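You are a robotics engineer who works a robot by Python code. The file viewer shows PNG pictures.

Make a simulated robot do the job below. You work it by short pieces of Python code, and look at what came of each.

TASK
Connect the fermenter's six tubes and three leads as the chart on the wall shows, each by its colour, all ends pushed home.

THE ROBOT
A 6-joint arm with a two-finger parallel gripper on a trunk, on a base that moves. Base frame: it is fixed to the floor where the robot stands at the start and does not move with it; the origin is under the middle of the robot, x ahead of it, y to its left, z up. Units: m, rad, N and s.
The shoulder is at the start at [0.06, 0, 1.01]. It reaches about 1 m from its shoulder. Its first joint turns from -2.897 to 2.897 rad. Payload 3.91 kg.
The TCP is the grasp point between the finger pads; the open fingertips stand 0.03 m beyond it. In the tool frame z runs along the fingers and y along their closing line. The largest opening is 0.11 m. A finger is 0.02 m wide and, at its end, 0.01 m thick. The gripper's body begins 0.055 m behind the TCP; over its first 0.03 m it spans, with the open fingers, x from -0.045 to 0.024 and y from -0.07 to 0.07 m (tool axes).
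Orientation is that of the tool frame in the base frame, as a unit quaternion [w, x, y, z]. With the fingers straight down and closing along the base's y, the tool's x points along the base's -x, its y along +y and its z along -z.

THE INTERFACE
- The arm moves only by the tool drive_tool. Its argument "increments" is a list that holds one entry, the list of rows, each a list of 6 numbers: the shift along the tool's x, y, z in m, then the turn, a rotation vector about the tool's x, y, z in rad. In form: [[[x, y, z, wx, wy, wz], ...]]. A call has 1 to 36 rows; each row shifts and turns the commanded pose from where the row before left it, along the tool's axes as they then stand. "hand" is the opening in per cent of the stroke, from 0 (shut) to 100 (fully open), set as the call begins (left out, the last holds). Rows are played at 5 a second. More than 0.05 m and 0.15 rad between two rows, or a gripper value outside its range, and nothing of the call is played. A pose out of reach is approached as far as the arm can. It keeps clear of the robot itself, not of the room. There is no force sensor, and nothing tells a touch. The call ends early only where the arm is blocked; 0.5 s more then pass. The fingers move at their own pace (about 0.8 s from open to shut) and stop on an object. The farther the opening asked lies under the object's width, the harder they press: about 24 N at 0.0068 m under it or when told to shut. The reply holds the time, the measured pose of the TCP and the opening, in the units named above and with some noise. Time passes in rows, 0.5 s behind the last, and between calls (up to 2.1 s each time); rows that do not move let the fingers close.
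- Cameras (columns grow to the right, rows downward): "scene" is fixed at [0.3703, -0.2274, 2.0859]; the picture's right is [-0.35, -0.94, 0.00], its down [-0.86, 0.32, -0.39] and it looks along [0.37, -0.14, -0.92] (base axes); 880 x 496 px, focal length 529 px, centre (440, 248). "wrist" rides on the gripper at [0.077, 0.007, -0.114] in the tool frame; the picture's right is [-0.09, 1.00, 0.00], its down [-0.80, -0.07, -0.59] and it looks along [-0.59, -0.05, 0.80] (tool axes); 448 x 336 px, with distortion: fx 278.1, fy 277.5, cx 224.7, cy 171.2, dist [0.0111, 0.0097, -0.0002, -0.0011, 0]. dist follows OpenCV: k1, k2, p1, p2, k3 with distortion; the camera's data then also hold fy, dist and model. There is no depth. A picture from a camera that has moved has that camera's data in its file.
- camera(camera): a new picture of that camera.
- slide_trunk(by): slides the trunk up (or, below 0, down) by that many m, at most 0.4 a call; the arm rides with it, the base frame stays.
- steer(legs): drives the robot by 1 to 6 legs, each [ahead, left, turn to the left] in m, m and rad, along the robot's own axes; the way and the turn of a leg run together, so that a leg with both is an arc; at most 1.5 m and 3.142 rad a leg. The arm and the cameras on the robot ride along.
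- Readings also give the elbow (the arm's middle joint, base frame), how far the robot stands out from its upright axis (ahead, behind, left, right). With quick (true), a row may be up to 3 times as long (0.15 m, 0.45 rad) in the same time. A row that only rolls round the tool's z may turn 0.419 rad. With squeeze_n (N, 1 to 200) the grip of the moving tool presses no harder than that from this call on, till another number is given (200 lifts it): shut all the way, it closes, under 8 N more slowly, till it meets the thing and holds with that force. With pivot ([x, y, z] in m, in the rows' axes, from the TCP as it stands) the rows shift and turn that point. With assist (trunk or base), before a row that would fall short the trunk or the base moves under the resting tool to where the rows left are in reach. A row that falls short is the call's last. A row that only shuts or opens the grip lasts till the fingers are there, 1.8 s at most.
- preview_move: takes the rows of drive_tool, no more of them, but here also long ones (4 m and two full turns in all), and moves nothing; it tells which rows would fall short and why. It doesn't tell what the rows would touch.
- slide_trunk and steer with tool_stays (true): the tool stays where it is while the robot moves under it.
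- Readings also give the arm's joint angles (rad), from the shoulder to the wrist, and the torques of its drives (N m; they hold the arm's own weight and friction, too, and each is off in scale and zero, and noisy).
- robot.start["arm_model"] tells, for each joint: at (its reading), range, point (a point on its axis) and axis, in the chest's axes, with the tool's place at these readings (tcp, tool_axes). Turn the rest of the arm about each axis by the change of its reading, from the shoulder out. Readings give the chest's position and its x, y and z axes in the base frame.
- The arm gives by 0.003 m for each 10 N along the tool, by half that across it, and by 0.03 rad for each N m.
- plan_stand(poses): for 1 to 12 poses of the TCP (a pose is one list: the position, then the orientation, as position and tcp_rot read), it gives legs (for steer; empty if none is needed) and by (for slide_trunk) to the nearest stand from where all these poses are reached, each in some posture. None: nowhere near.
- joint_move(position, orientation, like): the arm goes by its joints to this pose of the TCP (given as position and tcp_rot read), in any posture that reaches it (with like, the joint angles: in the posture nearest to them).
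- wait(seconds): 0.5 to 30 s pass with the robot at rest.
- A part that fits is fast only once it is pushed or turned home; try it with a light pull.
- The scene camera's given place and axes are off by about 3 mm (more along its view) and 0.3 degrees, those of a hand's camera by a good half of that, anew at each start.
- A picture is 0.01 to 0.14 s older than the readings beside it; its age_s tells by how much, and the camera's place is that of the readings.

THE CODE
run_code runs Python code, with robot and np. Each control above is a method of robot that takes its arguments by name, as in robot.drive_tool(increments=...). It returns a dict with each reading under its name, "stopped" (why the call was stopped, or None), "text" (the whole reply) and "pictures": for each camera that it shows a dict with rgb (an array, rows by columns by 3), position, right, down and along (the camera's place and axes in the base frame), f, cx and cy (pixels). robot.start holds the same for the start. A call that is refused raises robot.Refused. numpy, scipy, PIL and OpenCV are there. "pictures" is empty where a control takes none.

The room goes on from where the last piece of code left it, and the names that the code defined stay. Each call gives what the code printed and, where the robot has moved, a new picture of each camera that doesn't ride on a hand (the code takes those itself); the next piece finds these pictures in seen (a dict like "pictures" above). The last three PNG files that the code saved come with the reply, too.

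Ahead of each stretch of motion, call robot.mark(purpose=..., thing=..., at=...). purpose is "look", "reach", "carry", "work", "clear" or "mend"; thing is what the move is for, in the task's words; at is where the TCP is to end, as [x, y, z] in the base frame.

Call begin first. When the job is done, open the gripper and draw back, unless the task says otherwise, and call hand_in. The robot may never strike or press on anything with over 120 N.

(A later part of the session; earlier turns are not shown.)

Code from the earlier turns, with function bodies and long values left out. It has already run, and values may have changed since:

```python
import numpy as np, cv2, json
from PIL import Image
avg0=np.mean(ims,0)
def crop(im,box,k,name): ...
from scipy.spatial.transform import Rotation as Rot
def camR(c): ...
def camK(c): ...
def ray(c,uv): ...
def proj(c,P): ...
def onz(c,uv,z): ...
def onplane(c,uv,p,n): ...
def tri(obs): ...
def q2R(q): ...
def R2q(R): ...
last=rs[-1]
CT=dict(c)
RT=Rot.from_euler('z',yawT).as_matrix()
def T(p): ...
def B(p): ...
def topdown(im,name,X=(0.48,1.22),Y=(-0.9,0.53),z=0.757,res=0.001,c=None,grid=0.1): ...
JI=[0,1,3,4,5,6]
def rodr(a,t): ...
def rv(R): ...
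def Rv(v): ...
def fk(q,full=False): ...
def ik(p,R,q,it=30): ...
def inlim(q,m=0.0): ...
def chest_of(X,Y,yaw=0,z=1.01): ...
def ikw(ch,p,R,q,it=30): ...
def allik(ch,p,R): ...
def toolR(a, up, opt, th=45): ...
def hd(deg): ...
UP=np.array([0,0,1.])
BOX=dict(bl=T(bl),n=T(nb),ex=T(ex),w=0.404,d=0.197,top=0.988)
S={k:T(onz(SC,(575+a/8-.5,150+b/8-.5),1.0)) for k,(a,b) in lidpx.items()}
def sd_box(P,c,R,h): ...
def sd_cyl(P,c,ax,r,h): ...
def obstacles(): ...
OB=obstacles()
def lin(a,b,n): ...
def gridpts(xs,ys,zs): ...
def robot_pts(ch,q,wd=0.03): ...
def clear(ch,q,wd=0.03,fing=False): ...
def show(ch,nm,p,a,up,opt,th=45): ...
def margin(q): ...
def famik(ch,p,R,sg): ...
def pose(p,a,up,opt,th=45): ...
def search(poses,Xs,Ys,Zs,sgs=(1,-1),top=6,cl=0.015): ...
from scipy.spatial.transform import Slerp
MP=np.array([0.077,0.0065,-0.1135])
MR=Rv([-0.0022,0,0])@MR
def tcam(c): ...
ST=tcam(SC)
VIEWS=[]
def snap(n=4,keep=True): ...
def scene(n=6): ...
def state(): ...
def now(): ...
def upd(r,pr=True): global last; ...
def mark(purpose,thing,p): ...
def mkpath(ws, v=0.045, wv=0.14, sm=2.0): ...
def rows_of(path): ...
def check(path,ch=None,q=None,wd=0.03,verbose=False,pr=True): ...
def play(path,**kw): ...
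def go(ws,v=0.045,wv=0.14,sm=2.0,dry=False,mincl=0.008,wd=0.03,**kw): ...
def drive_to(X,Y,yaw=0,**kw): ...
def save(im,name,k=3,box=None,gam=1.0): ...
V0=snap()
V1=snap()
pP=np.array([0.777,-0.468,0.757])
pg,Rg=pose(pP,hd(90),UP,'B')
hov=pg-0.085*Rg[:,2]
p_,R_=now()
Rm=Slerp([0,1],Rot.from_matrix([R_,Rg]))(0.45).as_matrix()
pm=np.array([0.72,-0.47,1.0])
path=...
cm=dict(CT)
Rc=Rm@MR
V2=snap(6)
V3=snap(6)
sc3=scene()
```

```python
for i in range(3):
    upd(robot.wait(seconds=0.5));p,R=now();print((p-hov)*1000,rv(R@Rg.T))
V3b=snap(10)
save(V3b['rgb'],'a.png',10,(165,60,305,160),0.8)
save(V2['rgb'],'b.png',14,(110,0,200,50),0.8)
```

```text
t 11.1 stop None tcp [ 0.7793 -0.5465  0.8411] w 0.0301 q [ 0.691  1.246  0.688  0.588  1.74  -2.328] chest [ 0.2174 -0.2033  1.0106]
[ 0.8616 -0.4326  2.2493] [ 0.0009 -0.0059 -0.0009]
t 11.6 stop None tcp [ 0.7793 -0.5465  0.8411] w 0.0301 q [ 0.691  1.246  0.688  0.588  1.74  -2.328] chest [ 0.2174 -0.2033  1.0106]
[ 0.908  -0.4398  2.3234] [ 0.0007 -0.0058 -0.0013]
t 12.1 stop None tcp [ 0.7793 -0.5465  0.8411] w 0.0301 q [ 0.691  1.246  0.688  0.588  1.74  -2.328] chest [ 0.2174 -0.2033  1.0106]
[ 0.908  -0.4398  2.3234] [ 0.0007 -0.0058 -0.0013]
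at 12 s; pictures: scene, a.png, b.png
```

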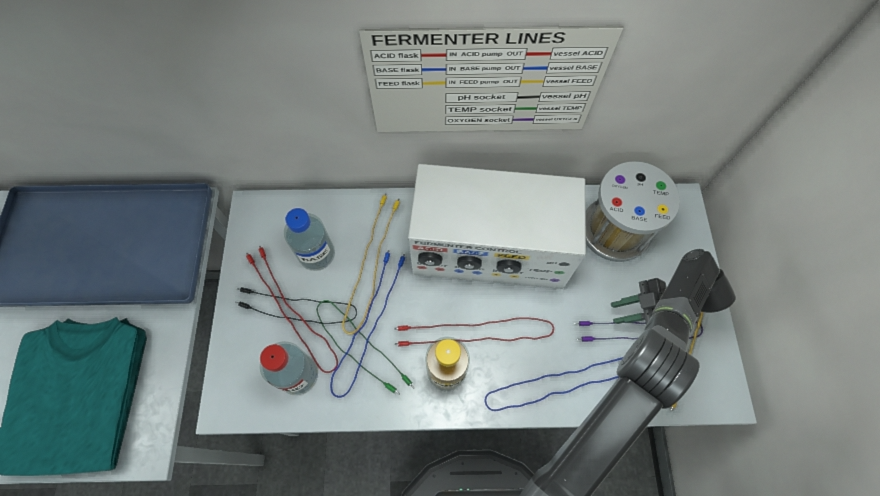

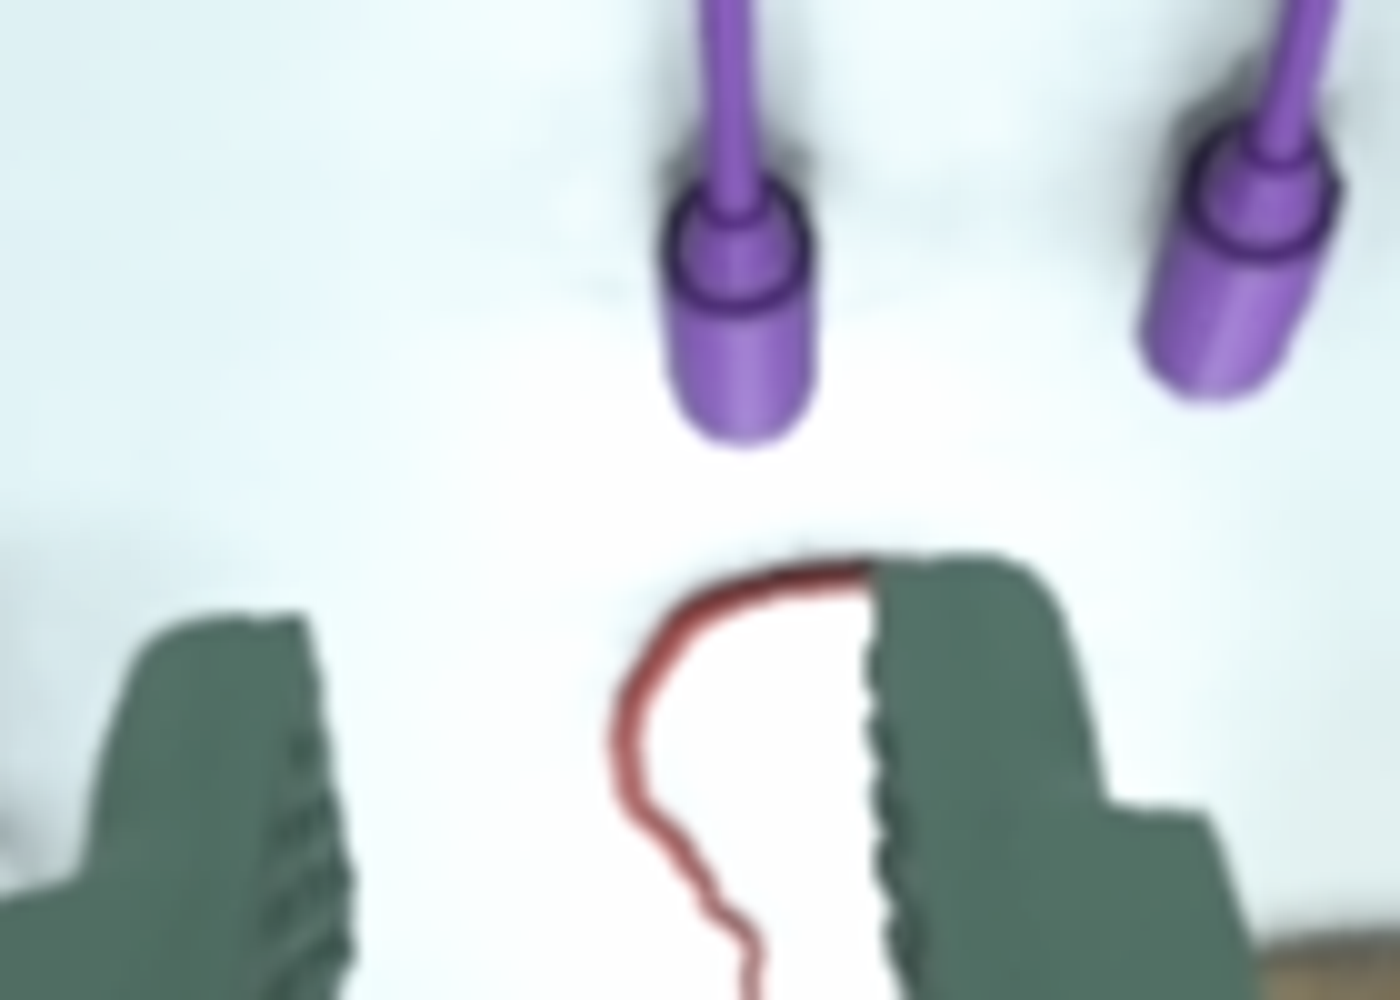

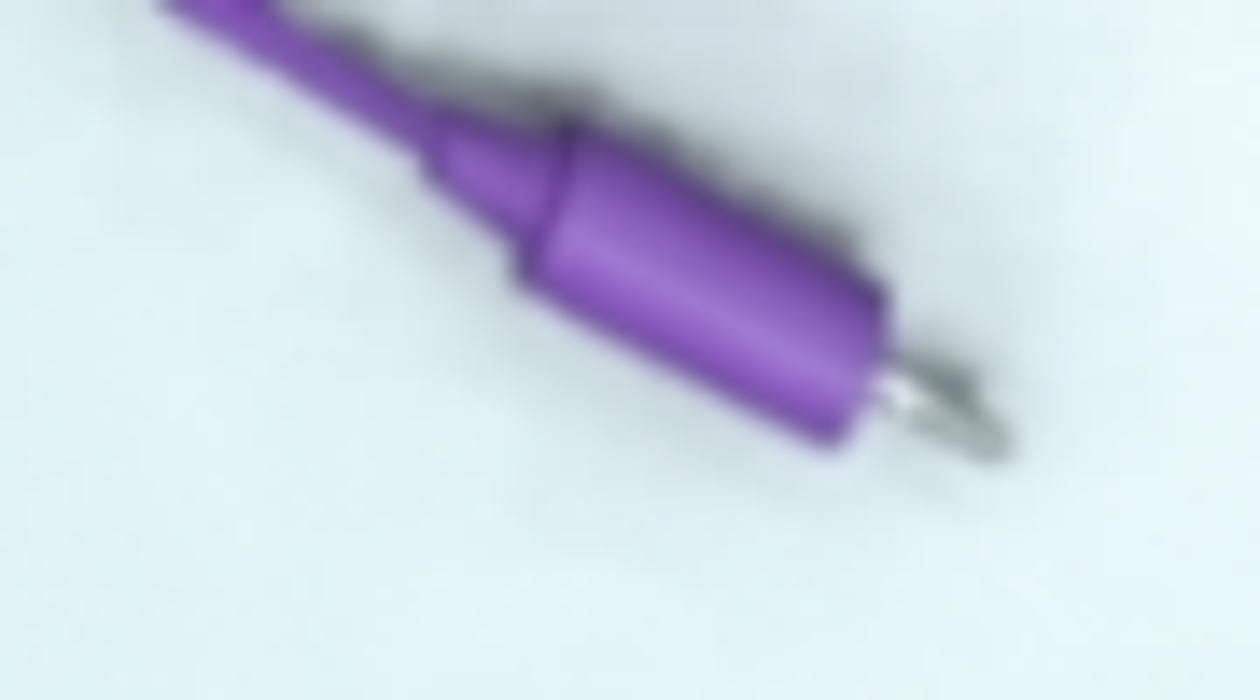

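```python
from scipy.optimize import least_squares
from scipy import ndimage as ndi
def colmap(im,col):
    im=im.astype(np.float32);R,G,Bb=im[...,0],im[...,1],im[...,2];s=(R+G+Bb)/3+25
    if col=='R': return (R-(G+Bb)/2)/s
    if col=='B': return (Bb-(R*.7+G*.3))/s
    if col=='Y': return ((R+G)/2-Bb)/s
    if col=='G': return (G-(R+Bb)/2)/s
    if col=='P': return ((R+Bb)/2-G)/s
    if col=='K': return -s/255
def blob(im,uv,col,rad,open_=0,up=6):
    u,v=int(round(uv[0])),int(round(uv[1]));x0,y0=max(u-rad,0),max(v-rad,0)
    m=colmap(im[y0:v+rad+1,x0:u+rad+1],col);m=cv2.resize(m,None,fx=up,fy=up,interpolation=cv2.INTER_CUBIC)
    lo=np.percentile(m,25);hi=np.percentile(m,98.5);k=(m>(lo+hi)/2)
    k=ndi.binary_fill_holes(k)
    if open_: 
        d=int(open_*up)|1;k=cv2.morphologyEx(k.astype(np.uint8),cv2.MORPH_OPEN,cv2.getStructuringElement(cv2.MORPH_ELLIPSE,(d,d)))>0
    L,n=ndi.label(k);cs=np.array(ndi.center_of_mass(k,L,range(1,n+1)))[:,::-1];ar=ndi.sum(k,L,range(1,n+1))
    cs=(cs+.5)/up-.5+[x0,y0];sc=np.linalg.norm(cs-uv,axis=1)+1000*(ar<0.2*ar.max());i=sc.argmin()
    return cs[i]
ST['rgb']=avg0;ST['id']='S'
OBS=[]  # (view, name, uv, sigma)
def add(c,name,uv,sg=0.3): OBS.append((c,name,np.array(uv,float),sg))
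colof={'Rin':'R','Rout':'R','Bin':'B','Bout':'B','Yin':'Y','Yout':'Y','pH':'K','TEMP':'G','OX':'P','vOX':'P','vpH':'K','vTEMP':'G','vR':'R','vB':'B','vY':'Y','fR':'R','fB':'B','fY':'Y'}
for k in S:
    if k[0]!='f': add(ST,k,blob(avg0,proj(ST,S[k]),colof[k],6 if k[0]!='v' else 8),0.25)
for k,uv in {'Yout':(277,346),'Yin':(322,346),'Bout':(371,347),'Bin':(416,348),'Rout':(464,350),'Rin':(510,351)}.items(): add(V1,k,blob(V1['rgb'],np.array(uv)/2,colof[k],8))
add(V2,'Yout',blob(V2['rgb'],(239,159),'Y',10),.6);add(V2,'Rout',blob(V2['rgb'],(305.5,186.5),'R',6),.9);add(V2,'Rin',blob(V2['rgb'],(317.5,191.5),'R',6),.9)
add(V0,'Bin',(22/6-.5,90+824/6-.5),.5)
add(ST,'fY',(370+937/12-.5,330+260/12-.5),.2);add(V1,'fY',blob(V1['rgb'],(205.3,82.6),'K',6),.3)
add(ST,'nl',(196,434),.7);add(V0,'nl',(313.7,137.3),.7)
pl={'p1':('P',(0.777,-0.468)),'p2':('P',(0.737,-0.469)),'r1':('R',(0.774,0.0)),'r2':('R',(0.733,-0.002)),'g1':('G',(0.641,-0.012)),'g2':('G',(0.623,0.028)),'b1':('B',(0.972,0.044)),'b2':('B',(0.959,0.005))}
for k,(col,xy) in pl.items():
    P=np.r_[xy,0.757];add(ST,k,blob(avg0,proj(ST,P),col,9,3.2),.3)
for k,uv in {'p1':(81,234),'p2':(60,195),'r1':(555,190),'r2':(554,148),'g1':(543,34),'b1':(592,349),'b2':(557,344)}.items(): add(V1,k,blob(V1['rgb'],np.array(uv)/2,pl[k][0],13,4.5),.5)
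add(V0,'g1',blob(V0['rgb'],(68.5,134),'G',12,4),.5);add(V0,'g2',blob(V0['rgb'],(88,130.5),'G',12,4),.5)
add(V2,'p1',(110+706/14-.5,283/14-.5),.6)
add(V3b,'p1',(165+741/10-.5,60+313/10-.5),.4);add(V3b,'p2',(165+1238/10-.5,60+262/10-.5),.4)
add(V2,'r1',(1131/3-.5,404/3-.5),.8)
# fingertip inner corners (width, side, x sign, uv)
FING=[(0.11,-1,1,(60+66.5-.5,110+17.2-.5)),(0.11,-1,-1,(60+75.7-.5,110+44.5-.5)),(0.11,1,1,(305+19.2-.5,95+15.8-.5)),(0.11,1,-1,(305+16.5-.5,95+46-.5)),
      (0.0301,-1,1,(165+30.6-.5,60+61.2-.5)),(0.0301,1,1,(165+87.0-.5,60+55.5-.5)),(0.0301,-1,-1,(165+35.7-.5,60+88-.5))]
CAL=np.zeros(12);PTS={}
def fix(c,cal=None):
    cal=CAL if cal is None else cal;d=dict(c);R=camR(c)
    x=cal[6:] if c.get('id')=='S' else cal[:6]
    d['position']=c['position']+R@x[:3];R=R@Rv(x[3:]);d['right'],d['down'],d['along']=R.T;return d
def toolcam(cal=None):
    d={k:CT[k] for k in('f','fy','cx','cy','dist')};d['position']=MP;d['right'],d['down'],d['along']=MR.T;return fix(d,cal)
def bundle(pr=True,extra=None):
    global CAL,PTS,FP
    names=sorted({o[1] for o in OBS if sum(x[1]==o[1] for x in OBS)>1})
    P0=np.array([tri([(o[0],o[2]) for o in OBS if o[1]==n])[0] for n in names]);ob=[o for o in OBS if o[1] in names]
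    vs={id(o[0]):o[0] for o in ob}
    def res(x,det=False):
        cal=x[:12];fp=x[12:15];P=x[15:].reshape(-1,3);r=[cal[:3]/.002,cal[3:6]/.0035,cal[6:9]/np.array([.003,.003,.005]),cal[9:]/.005,(fp-[.009,.029,0])/[.001,.001,.0005]]
        dd=[]
        for i,c in vs.items():
            oo=[o for o in ob if o[0] is c];e=proj(fix(c,cal),P[[names.index(o[1]) for o in oo]]).reshape(-1,2)-np.array([o[2] for o in oo])
            r.append((e/np.array([o[3] for o in oo])[:,None]).ravel());dd+=[(c['id'],o[1],np.round(x_,2).tolist()) for o,x_ in zip(oo,e)]
        e=proj(toolcam(cal),np.array([[sx*fp[0],sy*(w_/2+fp[2]),fp[1]] for w_,sy,sx,_ in FING]))-np.array([f[3] for f in FING]);r.append(e.ravel()/.5);dd.append(('fing',e.round(2).tolist()))
        if extra: r.append(extra(dict(zip(names,P))))
        return dd if det else np.concatenate(r)
    s=least_squares(res,np.r_[CAL,.009,.029,0,P0.ravel()],x_scale=.002,loss='soft_l1',f_scale=2)
    CAL=s.x[:12];FP=s.x[12:15];PTS=dict(zip(names,s.x[15:].reshape(-1,3)));sd=np.sqrt(np.diag(np.linalg.inv(s.jac.T@s.jac)))
    print('cal',CAL*1000,'\n sd',sd[:12]*1000,'finger',FP,'cost',s.cost,len(s.fun))
    if pr:
        for i,n in enumerate(names): print(n,PTS[n],(sd[15+3*i:18+3*i]*1000).round(1))
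        print(res(s.x,True))
bundle()
```

```text
cal [ 0.2407 -0.5481 -0.4179  2.2171  0.5236  0.6974 -0.7649  0.3261 -1.168  -4.3462  1.1112  2.3558] 
 sd [0.3226 0.6558 0.9287 2.0408 1.6692 1.4233 2.3005 2.627  2.3405 2.0451 1.7866 1.735 ] finger [0.0094 0.0293 0.0006] cost 15.343592436228503 111
Bin [ 0.8971 -0.1467  0.8205] [1.2 0.8 2.2]
Bout [ 0.8902 -0.1923  0.8229] [1.7 0.9 3. ]
Rin [ 0.9073 -0.0522  0.8233] [1.2 0.9 2. ]
Rout [ 0.9016 -0.0979  0.8233] [1.1 0.8 1.9]
Yin [ 0.8841 -0.2407  0.8233] [1.5 1.  2.9]
Yout [ 0.8784 -0.2864  0.8234] [0.7 0.8 1.4]
b1 [0.9592 0.0441 0.7653] [2.6 1.3 4.8]
b2 [0.9469 0.0042 0.766 ] [2.7 1.2 5. ]
fY [ 0.6563 -0.1097  0.9863] [2.  0.8 6.1]
g1 [ 0.6356 -0.0101  0.7645] [1.  0.8 2.1]
g2 [0.618  0.0292 0.765 ] [1.2 0.9 2.4]
nl [0.5199 0.4876 0.7578] [2.6 3.3 6.5]
p1 [ 0.7675 -0.4659  0.7654] [0.3 0.8 0.7]
p2 [ 0.7273 -0.4682  0.7655] [0.4 1.  0.7]
r1 [ 0.7648 -0.002   0.7656] [1.1 1.  2.3]
r2 [ 0.725  -0.0035  0.7665] [ 3.   1.4 10.4]
[('S', 'Rin', [0.02, -0.0]), ('S', 'Rout', [0.04, -0.02]), ('S', 'Bin', [0.06, -0.15]), ('S', 'Bout', [0.06, 0.03]), ('S', 'Yin', [0.06, 0.04]), ('S', 'Yout', [0.04, -0.04]), ('S', 'fY', [-0.07, -0.05]), ('S', 'nl', [0.16, -0.0]), ('S', 'p1', [-0.18, -0.07]), ('S', 'p2', [0.02, 0.09]), ('S', 'r1', [-0.1, 0.13]), ('S', 'r2', [-0.06, 0.06]), ('S', 'g1', [-0.0, 0.13]), ('S', 'g2', [0.03, 0.03]), ('S', 'b1', [0.01, -0.0]), ('S', 'b2', [0.02, -0.01]), (1, 'Yout', [0.02, -0.0]), (1, 'Yin', [0.07, 0.03]), (1, 'Bout', [0.07, 0.02]), (1, 'Bin', [0.13, -0.26]), (1, 'Rout', [0.04, -0.05]), (1, 'Rin', [0.03, -0.04]), (1, 'fY', [-0.09, -0.05]), (1, 'p1', [0.45, -0.01]), (1, 'p2', [-0.02, -0.01]), (1, 'r1', [-0.21, -0.12]), (1, 'r2', [-0.11, 0.11]), (1, 'g1', [0.1, 0.28]), (1, 'b1', [0.01, -0.01]), (1, 'b2', [0.05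, -0.01]), (2, 'Yout', [0.13, -0.1]), (2, 'Rout', [-0.01, 0.23]), (2, 'Rin', [-0.18, 0.36]), (2, 'p1', [-0.62, -0.83]), (2, 'r1', [-0.56, 0.99]), (0, 'Bin', [-0.25, 0.16]), (0, 'nl', [0.14, 0.05]), (0, 'g1', [-0.07, -0.11]), (0, 'g2', [0.05, 0.08]), (4, 'p1', [-0.01, 0.23]), (4, 'p2', [-0.05, 0.01]), ('fing', [[-0.14, -0.43], [-0.08, -0.2], [0.61, -0.24], [-0.64, -0.86], [0.44, -0.03], [-0.11, 1.11], [0.05, 1.36]])]
at 12 s; pictures: none, as the robot has not moved
```

```python
ZT=0.7595;ZP=0.7655
PR,PL=0.006,0.026
TH=np.linspace(0,2*np.pi,28,endpoint=False)
def circ(c,a,r):
    u=np.cross(a,[0.3,0.5,0.81]);u/=np.linalg.norm(u);v=np.cross(a,u);return c+r*(np.outer(np.cos(TH),u)+np.outer(np.sin(TH),v))
def sdhull(pts,G):
    h=cv2.convexHull(pts.astype(np.float32),returnPoints=False).ravel();h=pts[h];e=np.roll(h,-1,0)-h;n=np.c_[e[:,1],-e[:,0]];n/=np.linalg.norm(n,axis=1)[:,None]+1e-12
    if ((h.mean(0)-h[0])@n[0])>0: n=-n
    return (G@n.T-(h*n).sum(1)).max(1)
def plugparts(c,a,r=None,L=None,rc=0.0018):
    r=r or PR;L=L or PL;b=c-a*L/2
    return [np.r_[circ(c+a*L/2,a,r),circ(b,a,r)],np.r_[circ(b,a,r*.78),circ(b-a*.009,a,rc+.001)],np.r_[circ(b-a*.009,a,rc),circ(b-a*.022,a,rc)]]
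def plugsd(cam,c,a,G,**k): return np.min([sdhull(proj(cam,P),G) for P in plugparts(c,a,**k)],0)
def prep(cam,c,a,col,pad=4,mask=None,im=None):
    im=cam['rgb'] if im is None else im
    P=proj(cam,np.r_[plugparts(c,a)[0],plugparts(c,a)[1]]);x0,y0=np.maximum(np.floor(P.min(0)-pad),0).astype(int);x1,y1=np.minimum(np.ceil(P.max(0)+pad),[im.shape[1]-1,im.shape[0]-1]).astype(int)
    G=np.stack(np.meshgrid(np.arange(x0,x1+1),np.arange(y0,y1+1)),-1).reshape(-1,2);m=colmap(im,col)[G[:,1],G[:,0]]
    sd=plugsd(cam,c,a,G.astype(float));keep=sd<pad
    if mask is not None: keep&=mask[G[:,1],G[:,0]]
    G,m,sd=G[keep],m[keep],sd[keep]
    lo=np.percentile(m[sd>1.5],40);hi=np.percentile(m[sd<-1],50) if (sd<-1).sum()>4 else np.percentile(m,95)
    return G.astype(float),np.clip((m-lo)/(hi-lo),0,1)
def fitplug(cams,c,hdg,col,free='',rc=0.0018,name=None,it=3):
    x=np.r_[c[:2],np.radians(hdg),c[2],PR,PL,0.];idx=[0,1,2]+([3] if 'z' in free else [])+([4,5] if 's' in free else [])+([6] if 'p' in free else [])
    def un(x): return np.array([x[0],x[1],x[3]]),np.array([np.cos(x[2])*np.cos(x[6]),np.sin(x[2])*np.cos(x[6]),np.sin(x[6])])
    for k in range(it):
        D=[prep(cm,*un(x),col,pad=8 if k==0 else 4) for cm in cams]
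        def res(y):
            z=x.copy();z[idx]=y;return np.concatenate([1/(1+np.exp(np.clip(plugsd(cm,*un(z),G,r=z[4],L=z[5],rc=rc)/(1.2 if k==0 else .5),-30,30)))-m for cm,(G,m) in zip(cams,D)])
        s=least_squares(res,x[idx],x_scale=np.array([1e-3,1e-3,.05,1e-3,1e-3,1e-3,.05])[idx],diff_step=None,loss='soft_l1',f_scale=.3);x[idx]=s.x
    c,a=un(x);print('plug',c,'hdg %.1f'%np.degrees(x[2]),'r,L',x[4:6],'pitch %.1f'%np.degrees(x[6]),'rms %.3f'%s.fun.std())
    if name: overlay(cams,c,a,name,r=x[4],L=x[5],rc=rc)
    return c,np.degrees(x[2])
def overlay(cams,c,a,name,half=None,extra=None,gam=.8,size=520,**k):
    tiles=[]
    for cm in cams:
        uv=proj(cm,c);h=half or int(max(np.abs(proj(cm,plugparts(c,a)[0])-uv).max()*2.2,14));x0,y0=int(uv[0])-h,int(uv[1])-h;K=max(size//(2*h),1)
        I=Image.fromarray((255*(np.clip(cm['rgb'],0,255)/255)**gam).astype(np.uint8)).crop((x0,y0,x0+2*h,y0+2*h)).resize((size,size),Image.BICUBIC);o=np.array(I);K=size/(2*h)
        f=lambda P:np.round(((proj(cm,P).reshape(-1,2)-[x0,y0]+.5)*K-.5)*16).astype(np.int32)
        pp=plugparts(c,a,**k)
        for P in (pp[0][:28],pp[0][28:],pp[1][28:]):
            for q in f(P): cv2.circle(o,tuple(int(t) for t in q),20,(255,255,255) if gam<0 else (255,140,0),-1,cv2.LINE_AA,4)
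        for P in (extra or []):
            for q in f(P): cv2.circle(o,tuple(int(t) for t in q),22,(0,255,255),-1,cv2.LINE_AA,4)
        tiles.append(o)
    Image.fromarray(np.concatenate(tiles,1)).save(name)
def SCN(im=None):
    d=fix(ST);d['rgb']=scene() if im is None else im;return d
fitplug([fix(V3b),fix(V2),SCN(avg0)],PTS['p1'],90,'P','zsp',name='a.png')
fitplug([fix(V3b),fix(V1),SCN(avg0)],PTS['p2'],90,'P','zs',name='b.png')
fitplug([fix(V3b),SCN(avg0)],PTS['p1'],90,'P','')
```

```text
plug [ 0.7677 -0.4651  0.7658] hdg 90.0 r,L [0.0059 0.0242] pitch -0.7 rms 0.107
plug [ 0.7272 -0.4672  0.7657] hdg 91.4 r,L [0.0058 0.0234] pitch 0.0 rms 0.095
plug [ 0.7675 -0.4657  0.7654] hdg 90.5 r,L [0.006 0.026] pitch 0.0 rms 0.111
at 12 s; pictures: a.png, b.png
```

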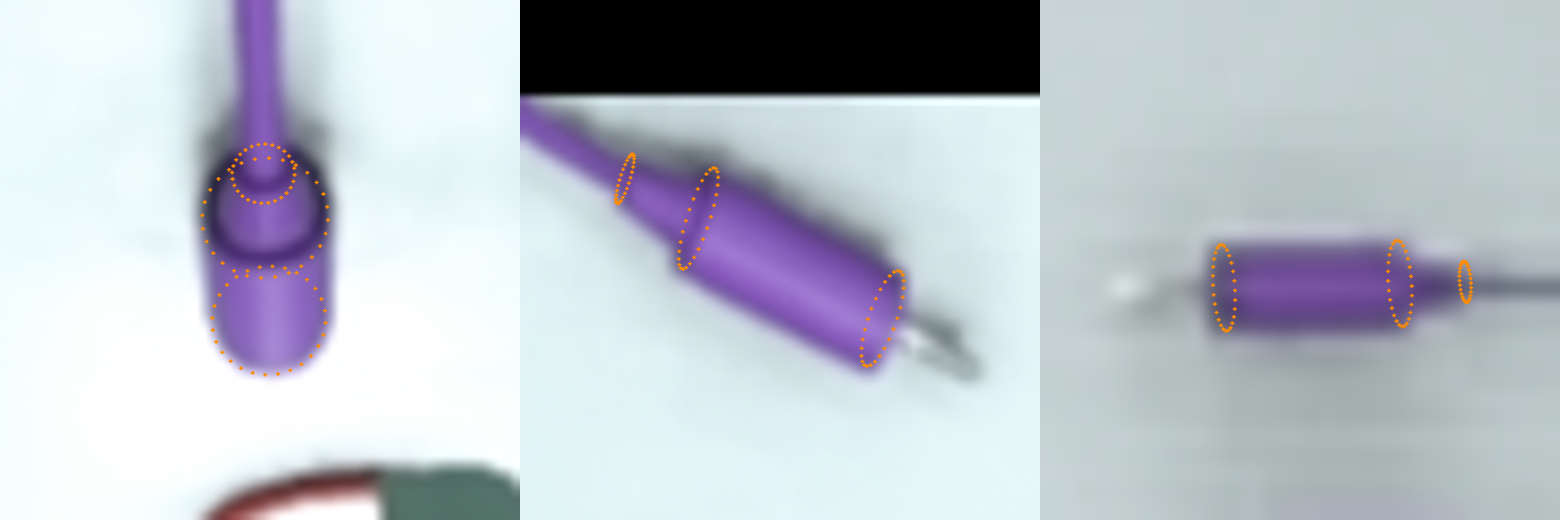

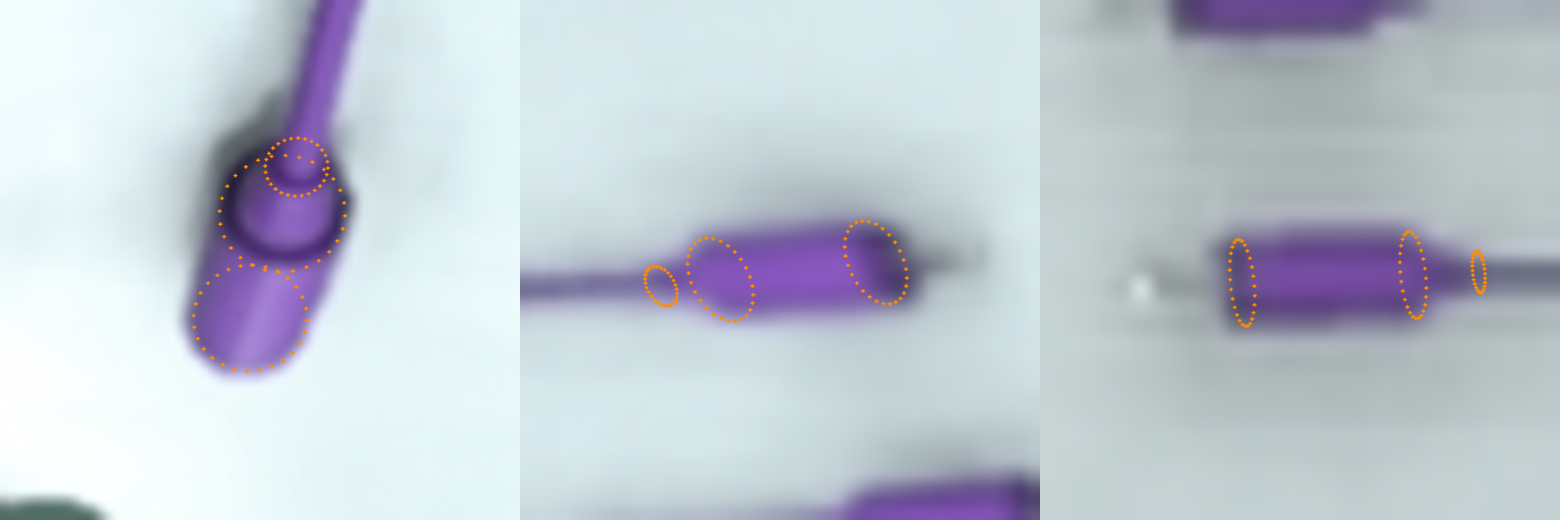

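```python
PR,PL=0.0061,0.025;ZP=0.7657
def play(path,hold=0,**kw):
    rows=rows_of(path)+[[0.]*6]*hold
    while rows:
        n=len(rows) if len(rows)<=36 else int(np.ceil(len(rows)/np.ceil(len(rows)/36)))
        r=robot.drive_tool(increments=[rows[:n]],**kw);rows=rows[n:];upd(r,not rows or bool(r['stopped']))
        if r['stopped']: break
    return r
def graspose(c,hdg,opt='B',th=45,gap=0.0005,ahead=0.0037):
    a=hd(hdg);R=toolR(a,UP,opt,th);t=np.radians(th)
    p=np.array(c,float)+a*(PL/2-ahead-(0.01*np.cos(t)+0.03*np.sin(t)));p[2]=ZT+gap+0.01*np.sin(t)+0.03*np.cos(t);return p,R
c1=np.array([0.7676,-0.4652,ZP]);pg,Rg=graspose(c1,90.3);print(pg)
mark('reach','purple lead',pg)
go([(pg+np.array([0,-.008,.012]),Rg,0.03),(pg+UP*.001,Rg,0.01)],hold=2)
V4=snap(8);overlay([fix(V4),SCN()],c1,hd(90.3),'a.png',half=50,size=700)
print(last['joint torques'])
```

```text
[ 0.7677 -0.4847  0.7883]
rows 6 ok True minJ6 1.55 dq [0.02 0.01 0.07 0.01 0.06 0.02] clear (0.036, 'cam/table', 5) with fingers (0.002, 'fing/table', 5) end [ 0.63  1.23  0.9   0.6   1.55 -2.39]
t 13.8 stop None tcp [ 0.7712 -0.4837  0.7893] w 0.0301 q [ 0.627  1.236  0.887  0.609  1.559 -2.391] chest [ 0.2175 -0.203   1.0106]
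  err mm [ 2.0324 -0.147   1.0895] rot [ 0.0026 -0.0047  0.0035]
[0.1, -26.8, 0.0, -5.93, -0.21, 0.53, -0.03]
at 14 s; pictures: scene, a.png
```

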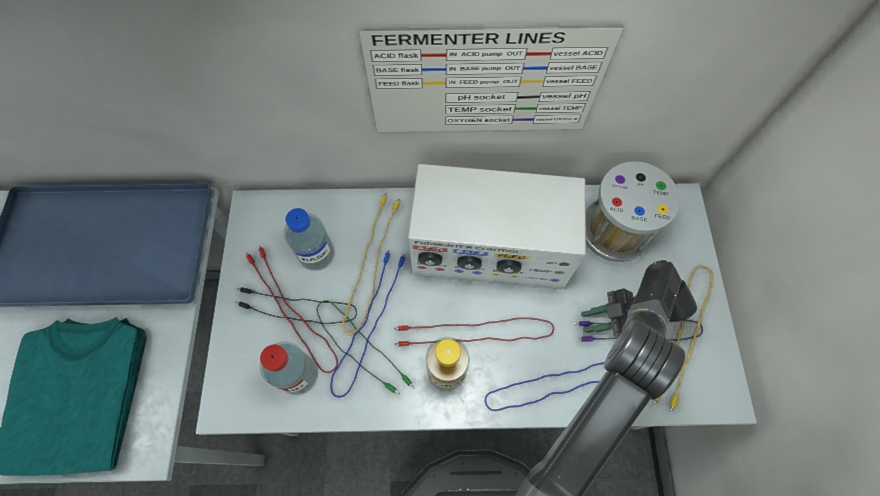

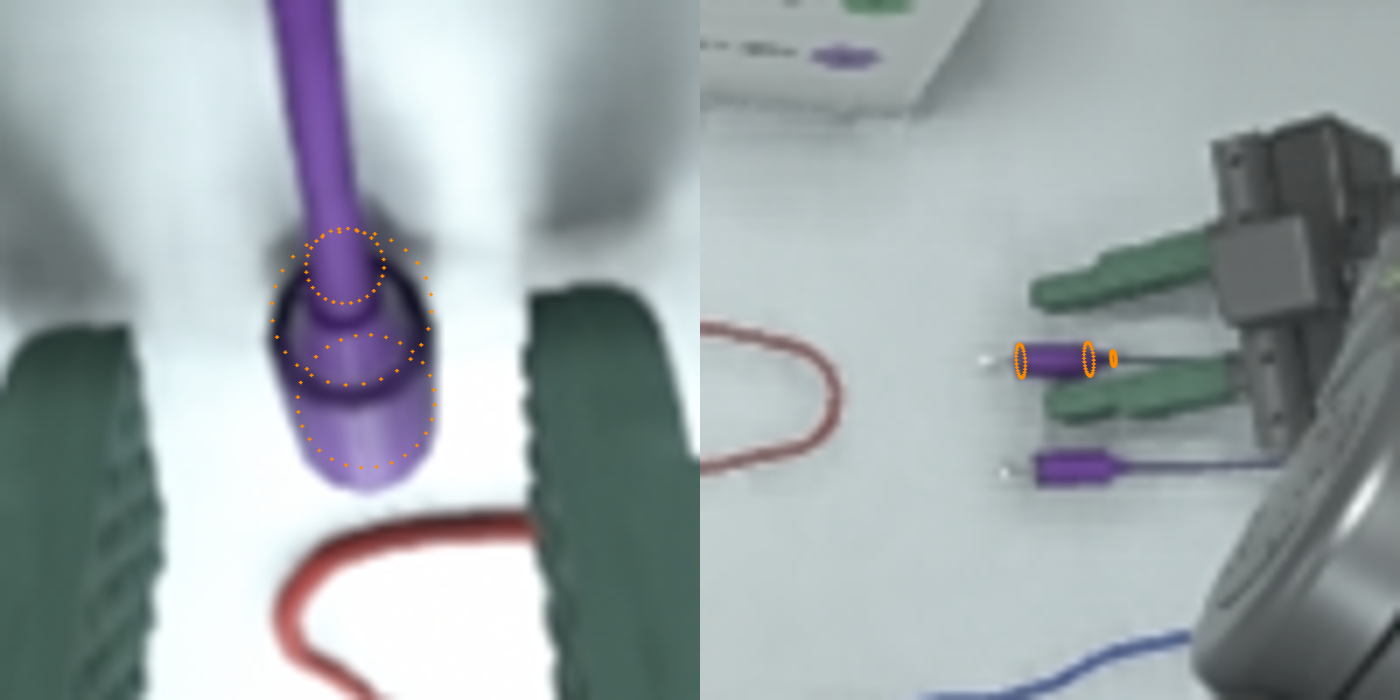

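```python
def cmp(c=None,l=None):
    if c is None: c=snap(1,False)
    l=l or c['last'];ch=(T(l['chest position']),RT.T@np.array(l['chest axes']).T);p,R=fk(np.array(l['joint angles'])[JI]);p=ch[0]+ch[1]@p;R=ch[1]@R
    pr,Rr=T(l['position']),RT.T@q2R(l['tcp_rot'])
    print('t',l['time'],'read',pr,'cam-read (tool)',(Rr.T@(c['p']-pr)*1000).round(1),(rv(Rr.T@c['R'])*1000).round(1),'| fk-read',((p-pr)*1000).round(1),(rv(R@Rr.T)*1000).round(1),'| cam-read (world)',((c['p']-pr)*1000).round(1))
for c in VIEWS: cmp(c)
for i in range(2):
    upd(robot.wait(seconds=0.5),False);cmp()
V4b=snap(8);overlay([fix(V4),fix(V4b)],c1,hd(90.3),'a.png',half=50,size=700)
r=robot.camera(camera='wrist');print(r['text'],r['taken'])
```

```text
t 3.1 read [0.3597 0.252  1.1614] cam-read (tool) [ 0.1 -0.9  0.5] [2.2 0.  0. ] | fk-read [-0.3 -0.4 -1.3] [-2.2 -0.5  0. ] | cam-read (world) [ 0.2 -0.9 -0.5]
t 5.2 read [ 0.6393 -0.0873  1.1616] cam-read (tool) [ 0.5  0.2 -0.1] [1.7 2.1 0.8] | fk-read [-0.3 -0.1 -1.4] [-0.6  0.1 -0.5] | cam-read (world) [-0.5  0.2  0.1]
t 8.5 read [ 0.7188 -0.4692  0.9971] cam-read (tool) [ 0.7 -0.5  0.6] [0.8 3.8 0.2] | fk-read [ 0.2  0.1 -1.6] [-1.9  0.2 -1.3] | cam-read (world) [-0.1 -0.6 -0.9]
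t 10.6 read [ 0.7792 -0.5466  0.8407] cam-read (tool) [1.6 1.3 0.7] [-1.9  1.7 -2.3] | fk-read [-0.6 -1.1  0.7] [-1.3 -1.5  1.8] | cam-read (world) [-1.3 -0.6 -1.6]
t 12.1 read [ 0.7793 -0.5465  0.8411] cam-read (tool) [ 2.6  1.4 -0. ] [-0.9  2.8 -1.3] | fk-read [-0.7 -1.1 -0.4] [-1.2  0.3  0.1] | cam-read (world) [-1.4 -1.9 -1.9]
t 13.8 read [ 0.7712 -0.4837  0.7893] cam-read (tool) [ 0.   1.5 -1.5] [ 0.7  2.7 -0.7] | fk-read [-1.4 -1.6  1.3] [ 0.2  1.  -3.7] | cam-read (world) [-1.5 -1.1  1.1]
t 14.3 read [ 0.7713 -0.4838  0.7894] cam-read (tool) [ 0.1  1.5 -1.6] [-1.4  2.2 -1.4] | fk-read [-1.4 -1.5  1.2] [ 0.9  1.9 -1.5] | cam-read (world) [-1.5 -1.2  1. ]
t 14.8 read [ 0.7713 -0.4838  0.7894] cam-read (tool) [ 0.1  1.5 -1.6] [-1.4  2.2 -1.4] | fk-read [-1.4 -1.5  1.2] [ 0.9  1.9 -1.6] | cam-read (world) [-1.5 -1.2  1. ]
taken
at 15 s; pictures: scene, a.png
```

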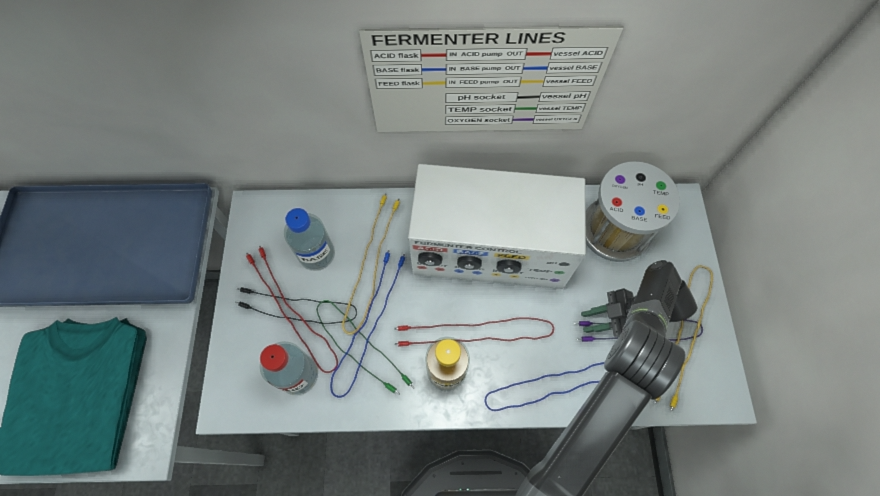

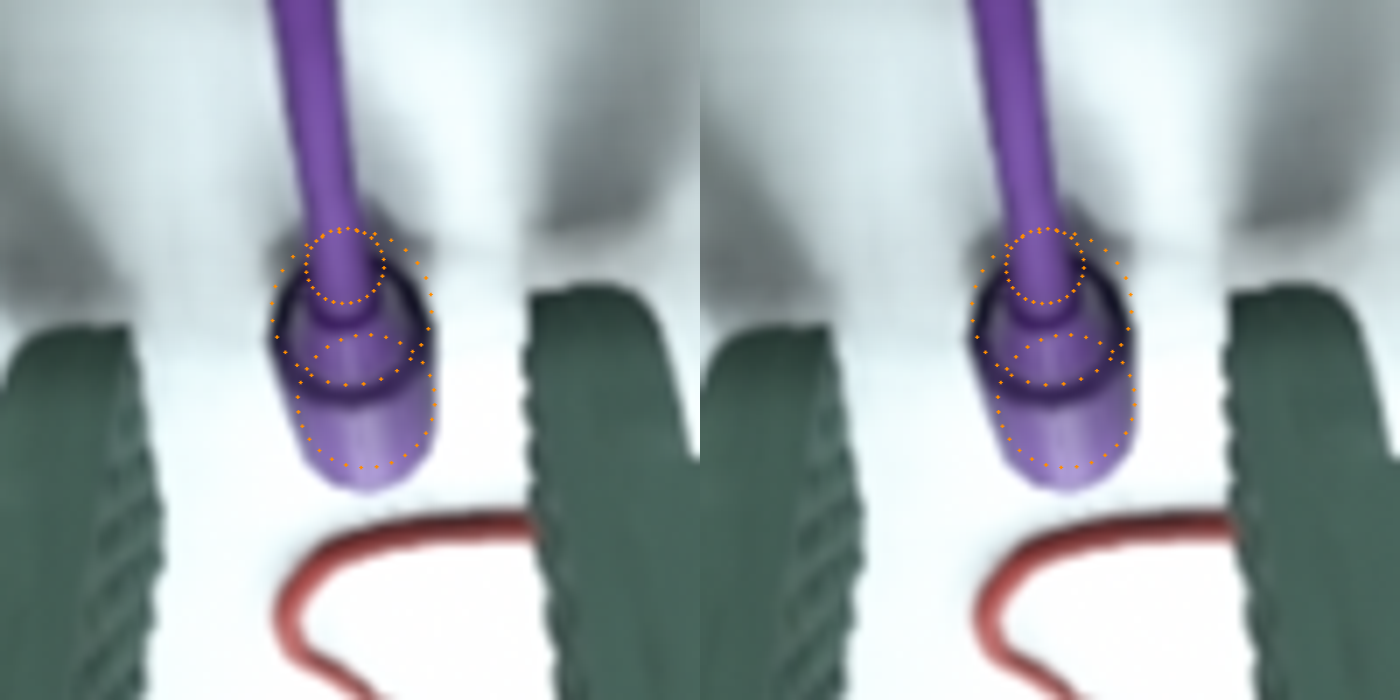

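```python
def fuse(c):
    # mean of the camera's given pose and the TCP reading
    l=c['last'];pr,Rr=T(l['position']),RT.T@q2R(l['tcp_rot']);Rc=camR(c)@MR.T;pc=c['position']-Rc@MP
    R=Rc@Rv(0.4*rv(Rc.T@Rr));p=(pr+pc)/2
    c['raw']={k:c[k] for k in('position','right','down','along')}
    c['p'],c['R']=p,R;c['position']=p+R@MP;c['right'],c['down'],c['along']=(R@MR).T;return c
for c in VIEWS:
    if 'raw' not in c: fuse(c)
_snap=snap
def snap(n=4,keep=True): return fuse(_snap(n,keep))
def nudge(d,rot=(0,0,0),n=1,hold=1,**kw):
    p,R=now();ws=[(p+np.array(d,float)*i/n,Rv(np.array(rot,float)*i/n)@R) for i in range(n+1)]
    return play(ws,hold=hold,**kw)
mark('reach','purple lead',pg)
nudge([-0.0017,0,-0.0006],hold=5,hand=0)
V5=snap(8);cmp();overlay([fix(V5),SCN()],c1,hd(90.3),'a.png',half=50,size=700)
print(last['joint torques'])
```

```text
t 16.1 stop None tcp [ 0.7681 -0.4836  0.7878] w 0.012 q [ 0.627  1.234  0.895  0.604  1.552 -2.393] chest [ 0.2175 -0.203   1.0106]
t 16.1 read [ 0.7681 -0.4836  0.7878] cam-read (tool) [ 0.4 -0.  -1.5] [ 0.3 -0.8 -1.2] | fk-read [-0.3 -1.6  1.4] [ 1.7  0.4 -0.1] | cam-read (world) [ 0.  -1.4  0.8]
[0.04, -26.47, 0.27, -6.07, -0.11, 0.46, -0.08]
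at 16 s; pictures: scene, a.png
```

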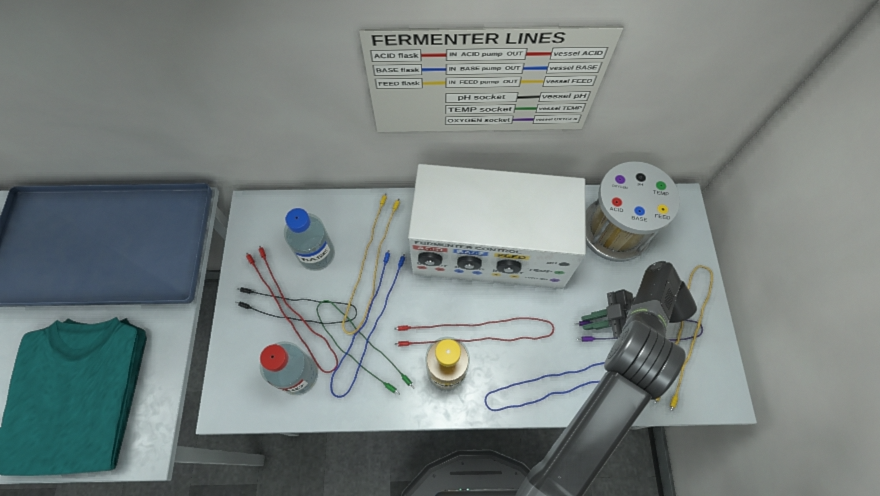

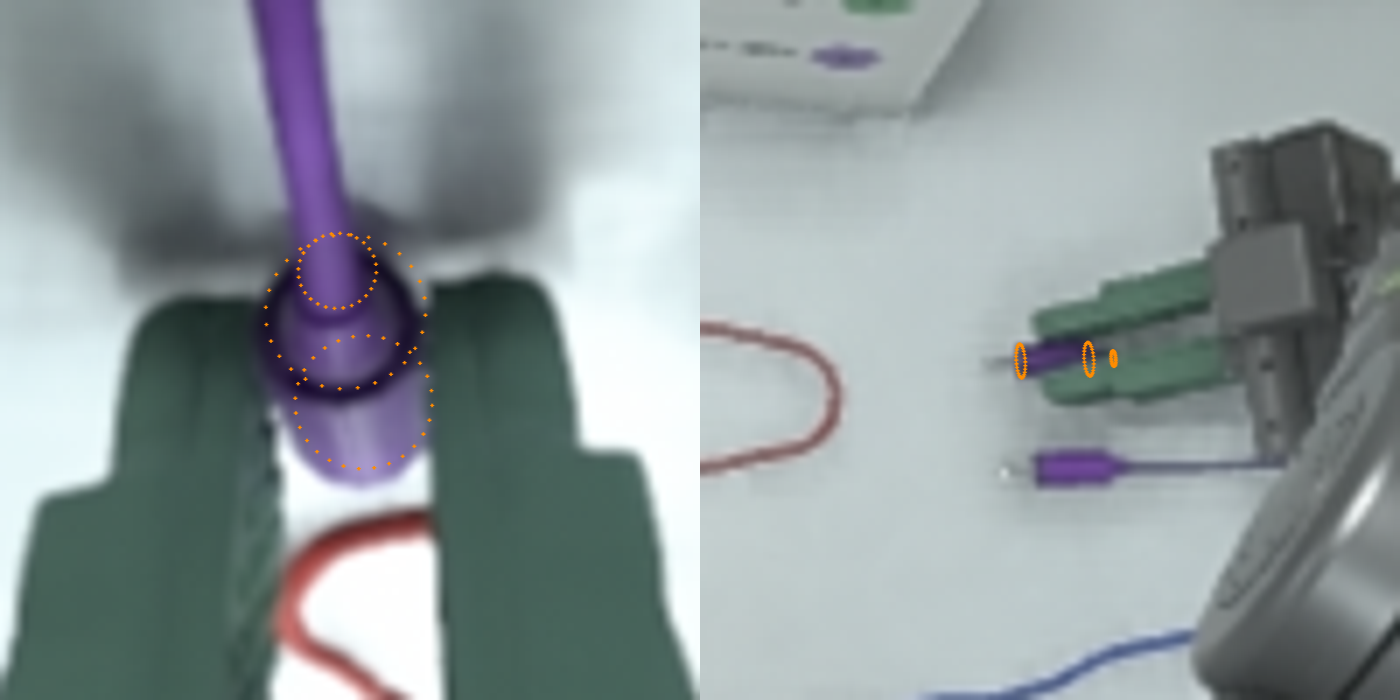

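```python
def setbox():
    global OB
    P=np.array([PTS[k] for k in ('Rin','Rout','Bin','Bout','Yin','Yout')]);d=P[0]-P[-1]
    e=np.linalg.svd((P-P.mean(0))[:,:2])[2][0];e=e*np.sign(e[1]);BOX['ex']=np.r_[e,0];BOX['n']=np.r_[e[1],-e[0],0]
    BOX['bl']=P[0]+BOX['ex']*0.025;BOX['top']=1.0
    return P.mean(0)
pm_=setbox();print(BOX,np.degrees(np.arctan2(BOX['n'][1],BOX['n'][0])))
SF=fix(ST)
for o in OBS:
    if o[0] is ST and o[1] in S:
        k=o[1]
        if k[0]=='v': S[k]=onz(SF,o[2],1.01)
        elif k[0]!='f': S[k]=onplane(SF,o[2],pm_,BOX['n'])
S['fR']=onz(SF,(200+289/4-.5,150+827/4-.5),0.985);S['fB']=onz(SF,(200+386/4-.5,150+271/4-.5),0.985);S['fY']=onz(SF,(370+937/12-.5,330+260/12-.5),0.985)
for k in S: print(k,S[k])
OB=obstacles()
H=dict(c=V5['R'].T@(c1-V5['p']),a=V5['R'].T@hd(90.3));print(H)
def place(sock,a,up,s,H_=None):
    # tool pose that puts the held plug's front s before the socket, its axis along a
    h=H_ or H;a=np.array(a,float);a/=np.linalg.norm(a);up=np.array(up,float);up=up-a*(up@a);up/=np.linalg.norm(up)
    ta=h['a']/np.linalg.norm(h['a']);tu=np.array([0,0,-1.]);tu=tu-ta*(tu@ta);tu/=np.linalg.norm(tu)
    R=np.stack([a,up,np.cross(a,up)],1)@np.stack([ta,tu,np.cross(ta,tu)],1).T
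    return np.array(sock)-a*s-R@(h['c']+ta*PL/2),R
def rollup(deg): return UP*np.cos(np.radians(deg))+BOX['ex']*np.sin(np.radians(deg))   # + : hand leans to the left
p_,R_=now()
for roll in (0,-10,-20):
    n=BOX['n'];via=place(S['OX']+UP*.05,n,rollup(roll),0.07);so=place(S['OX'],n,rollup(roll),0.032);fin=place(S['OX'],n,rollup(roll),0)
    check(mkpath([(p_,R_),(p_+UP*.05+hd(90)*.01,R_),via,so,fin],v=.03),wd=.012)
```

```text
{'bl': array([ 0.9104, -0.0274,  0.8233]), 'n': array([ 0.9924, -0.1231,  0.    ]), 'ex': array([0.1231, 0.9924, 0.    ]), 'w': 0.404, 'd': 0.197, 'top': 1.0} -7.069366596353457
vOX [ 1.0463 -0.5226  1.01  ]
vpH [ 1.0509 -0.5718  1.01  ]
vTEMP [ 1.0277 -0.6151  1.01  ]
vR [ 0.9871 -0.5061  1.01  ]
vB [ 0.9631 -0.5542  1.01  ]
vY [ 0.9666 -0.6078  1.01  ]
Rin [ 0.9077 -0.0521  0.8224]
Rout [ 0.902  -0.0978  0.8221]
Bin [ 0.896  -0.1465  0.8224]
Bout [ 0.8903 -0.1921  0.8229]
Yin [ 0.8843 -0.2406  0.8231]
Yout [ 0.8786 -0.2864  0.8224]
pH [ 0.8661 -0.3875  0.9341]
TEMP [ 0.8661 -0.3874  0.8782]
OX [ 0.8661 -0.3878  0.8225]
fR [0.6537 0.256  0.985 ]
fB [0.9751 0.2329 0.985 ]
fY [ 0.6565 -0.1099  0.985 ]
{'c': array([0.0022, 0.0004, 0.0301]), 'a': array([-0.7074, -0.0012,  0.7069])}
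rows 19 ok True minJ6 0.20 dq [0.04 0.06 0.08 0.16 0.12 0.15] clear (0.025, 'body/pumpY', 18) with fingers (0.004, 'fing/box', 18) end [ 0.39  0.84  1.57  1.73  0.2  -1.94]
rows 20 ok True minJ6 0.34 dq [0.04 0.06 0.07 0.08 0.11 0.07] clear (0.039, 'body/box', 19) with fingers (0.004, 'fing/box', 19) end [ 0.43  0.85  1.54  1.55  0.34 -1.66]
rows 20 ok True minJ6 0.50 dq [0.03 0.06 0.07 0.07 0.1  0.07] clear (0.039, 'body/box', 19) with fingers (0.004, 'fing/box', 19) end [ 0.48  0.88  1.51  1.5   0.5  -1.53]
at 16 s; pictures: none, as the robot has not moved
```

```python
n=BOX['n'];UPR=rollup(-15);via=place(S['OX']+UPR*.045,n,UPR,0.07)
mark('carry','purple lead to the OXYGEN socket',via[0])
go([(p_+UP*.04+hd(90)*.005,R_,0.02),via],v=.03,wv=.12,wd=.012,hold=2)
V6=snap(8);cmp();save(V6['rgb'],'a.png',3)
save(scene(),'b.png',6,(480,240,740,420))
```

```text
rows 19 ok True minJ6 0.47 dq [0.03 0.03 0.06 0.07 0.09 0.06] clear (0.04, 'cam/table', 0) with fingers (0.006, 'fing/table', 0) end [ 0.54  0.7   1.7   1.49  0.47 -1.62]
t 20.4 stop None tcp [ 0.7627 -0.3915  0.8908] w 0.012 q [ 0.532  0.693  1.7    1.468  0.473 -1.587] chest [ 0.218  -0.2019  1.0101]
  err mm [-0.1782  1.3277  2.536 ] rot [ 0.0043  0.003  -0.0002]
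t 20.4 read [ 0.7627 -0.3915  0.8908] cam-read (tool) [ 0.4 -0.3 -0.1] [-1.5 -0.7 -0.7] | fk-read [ 0.9 -0.2 -0.5] [ 0.5 -1.9  1.1] | cam-read (world) [-0.4 -0.2 -0.3]
at 20 s; pictures: scene, a.png, b.png
```

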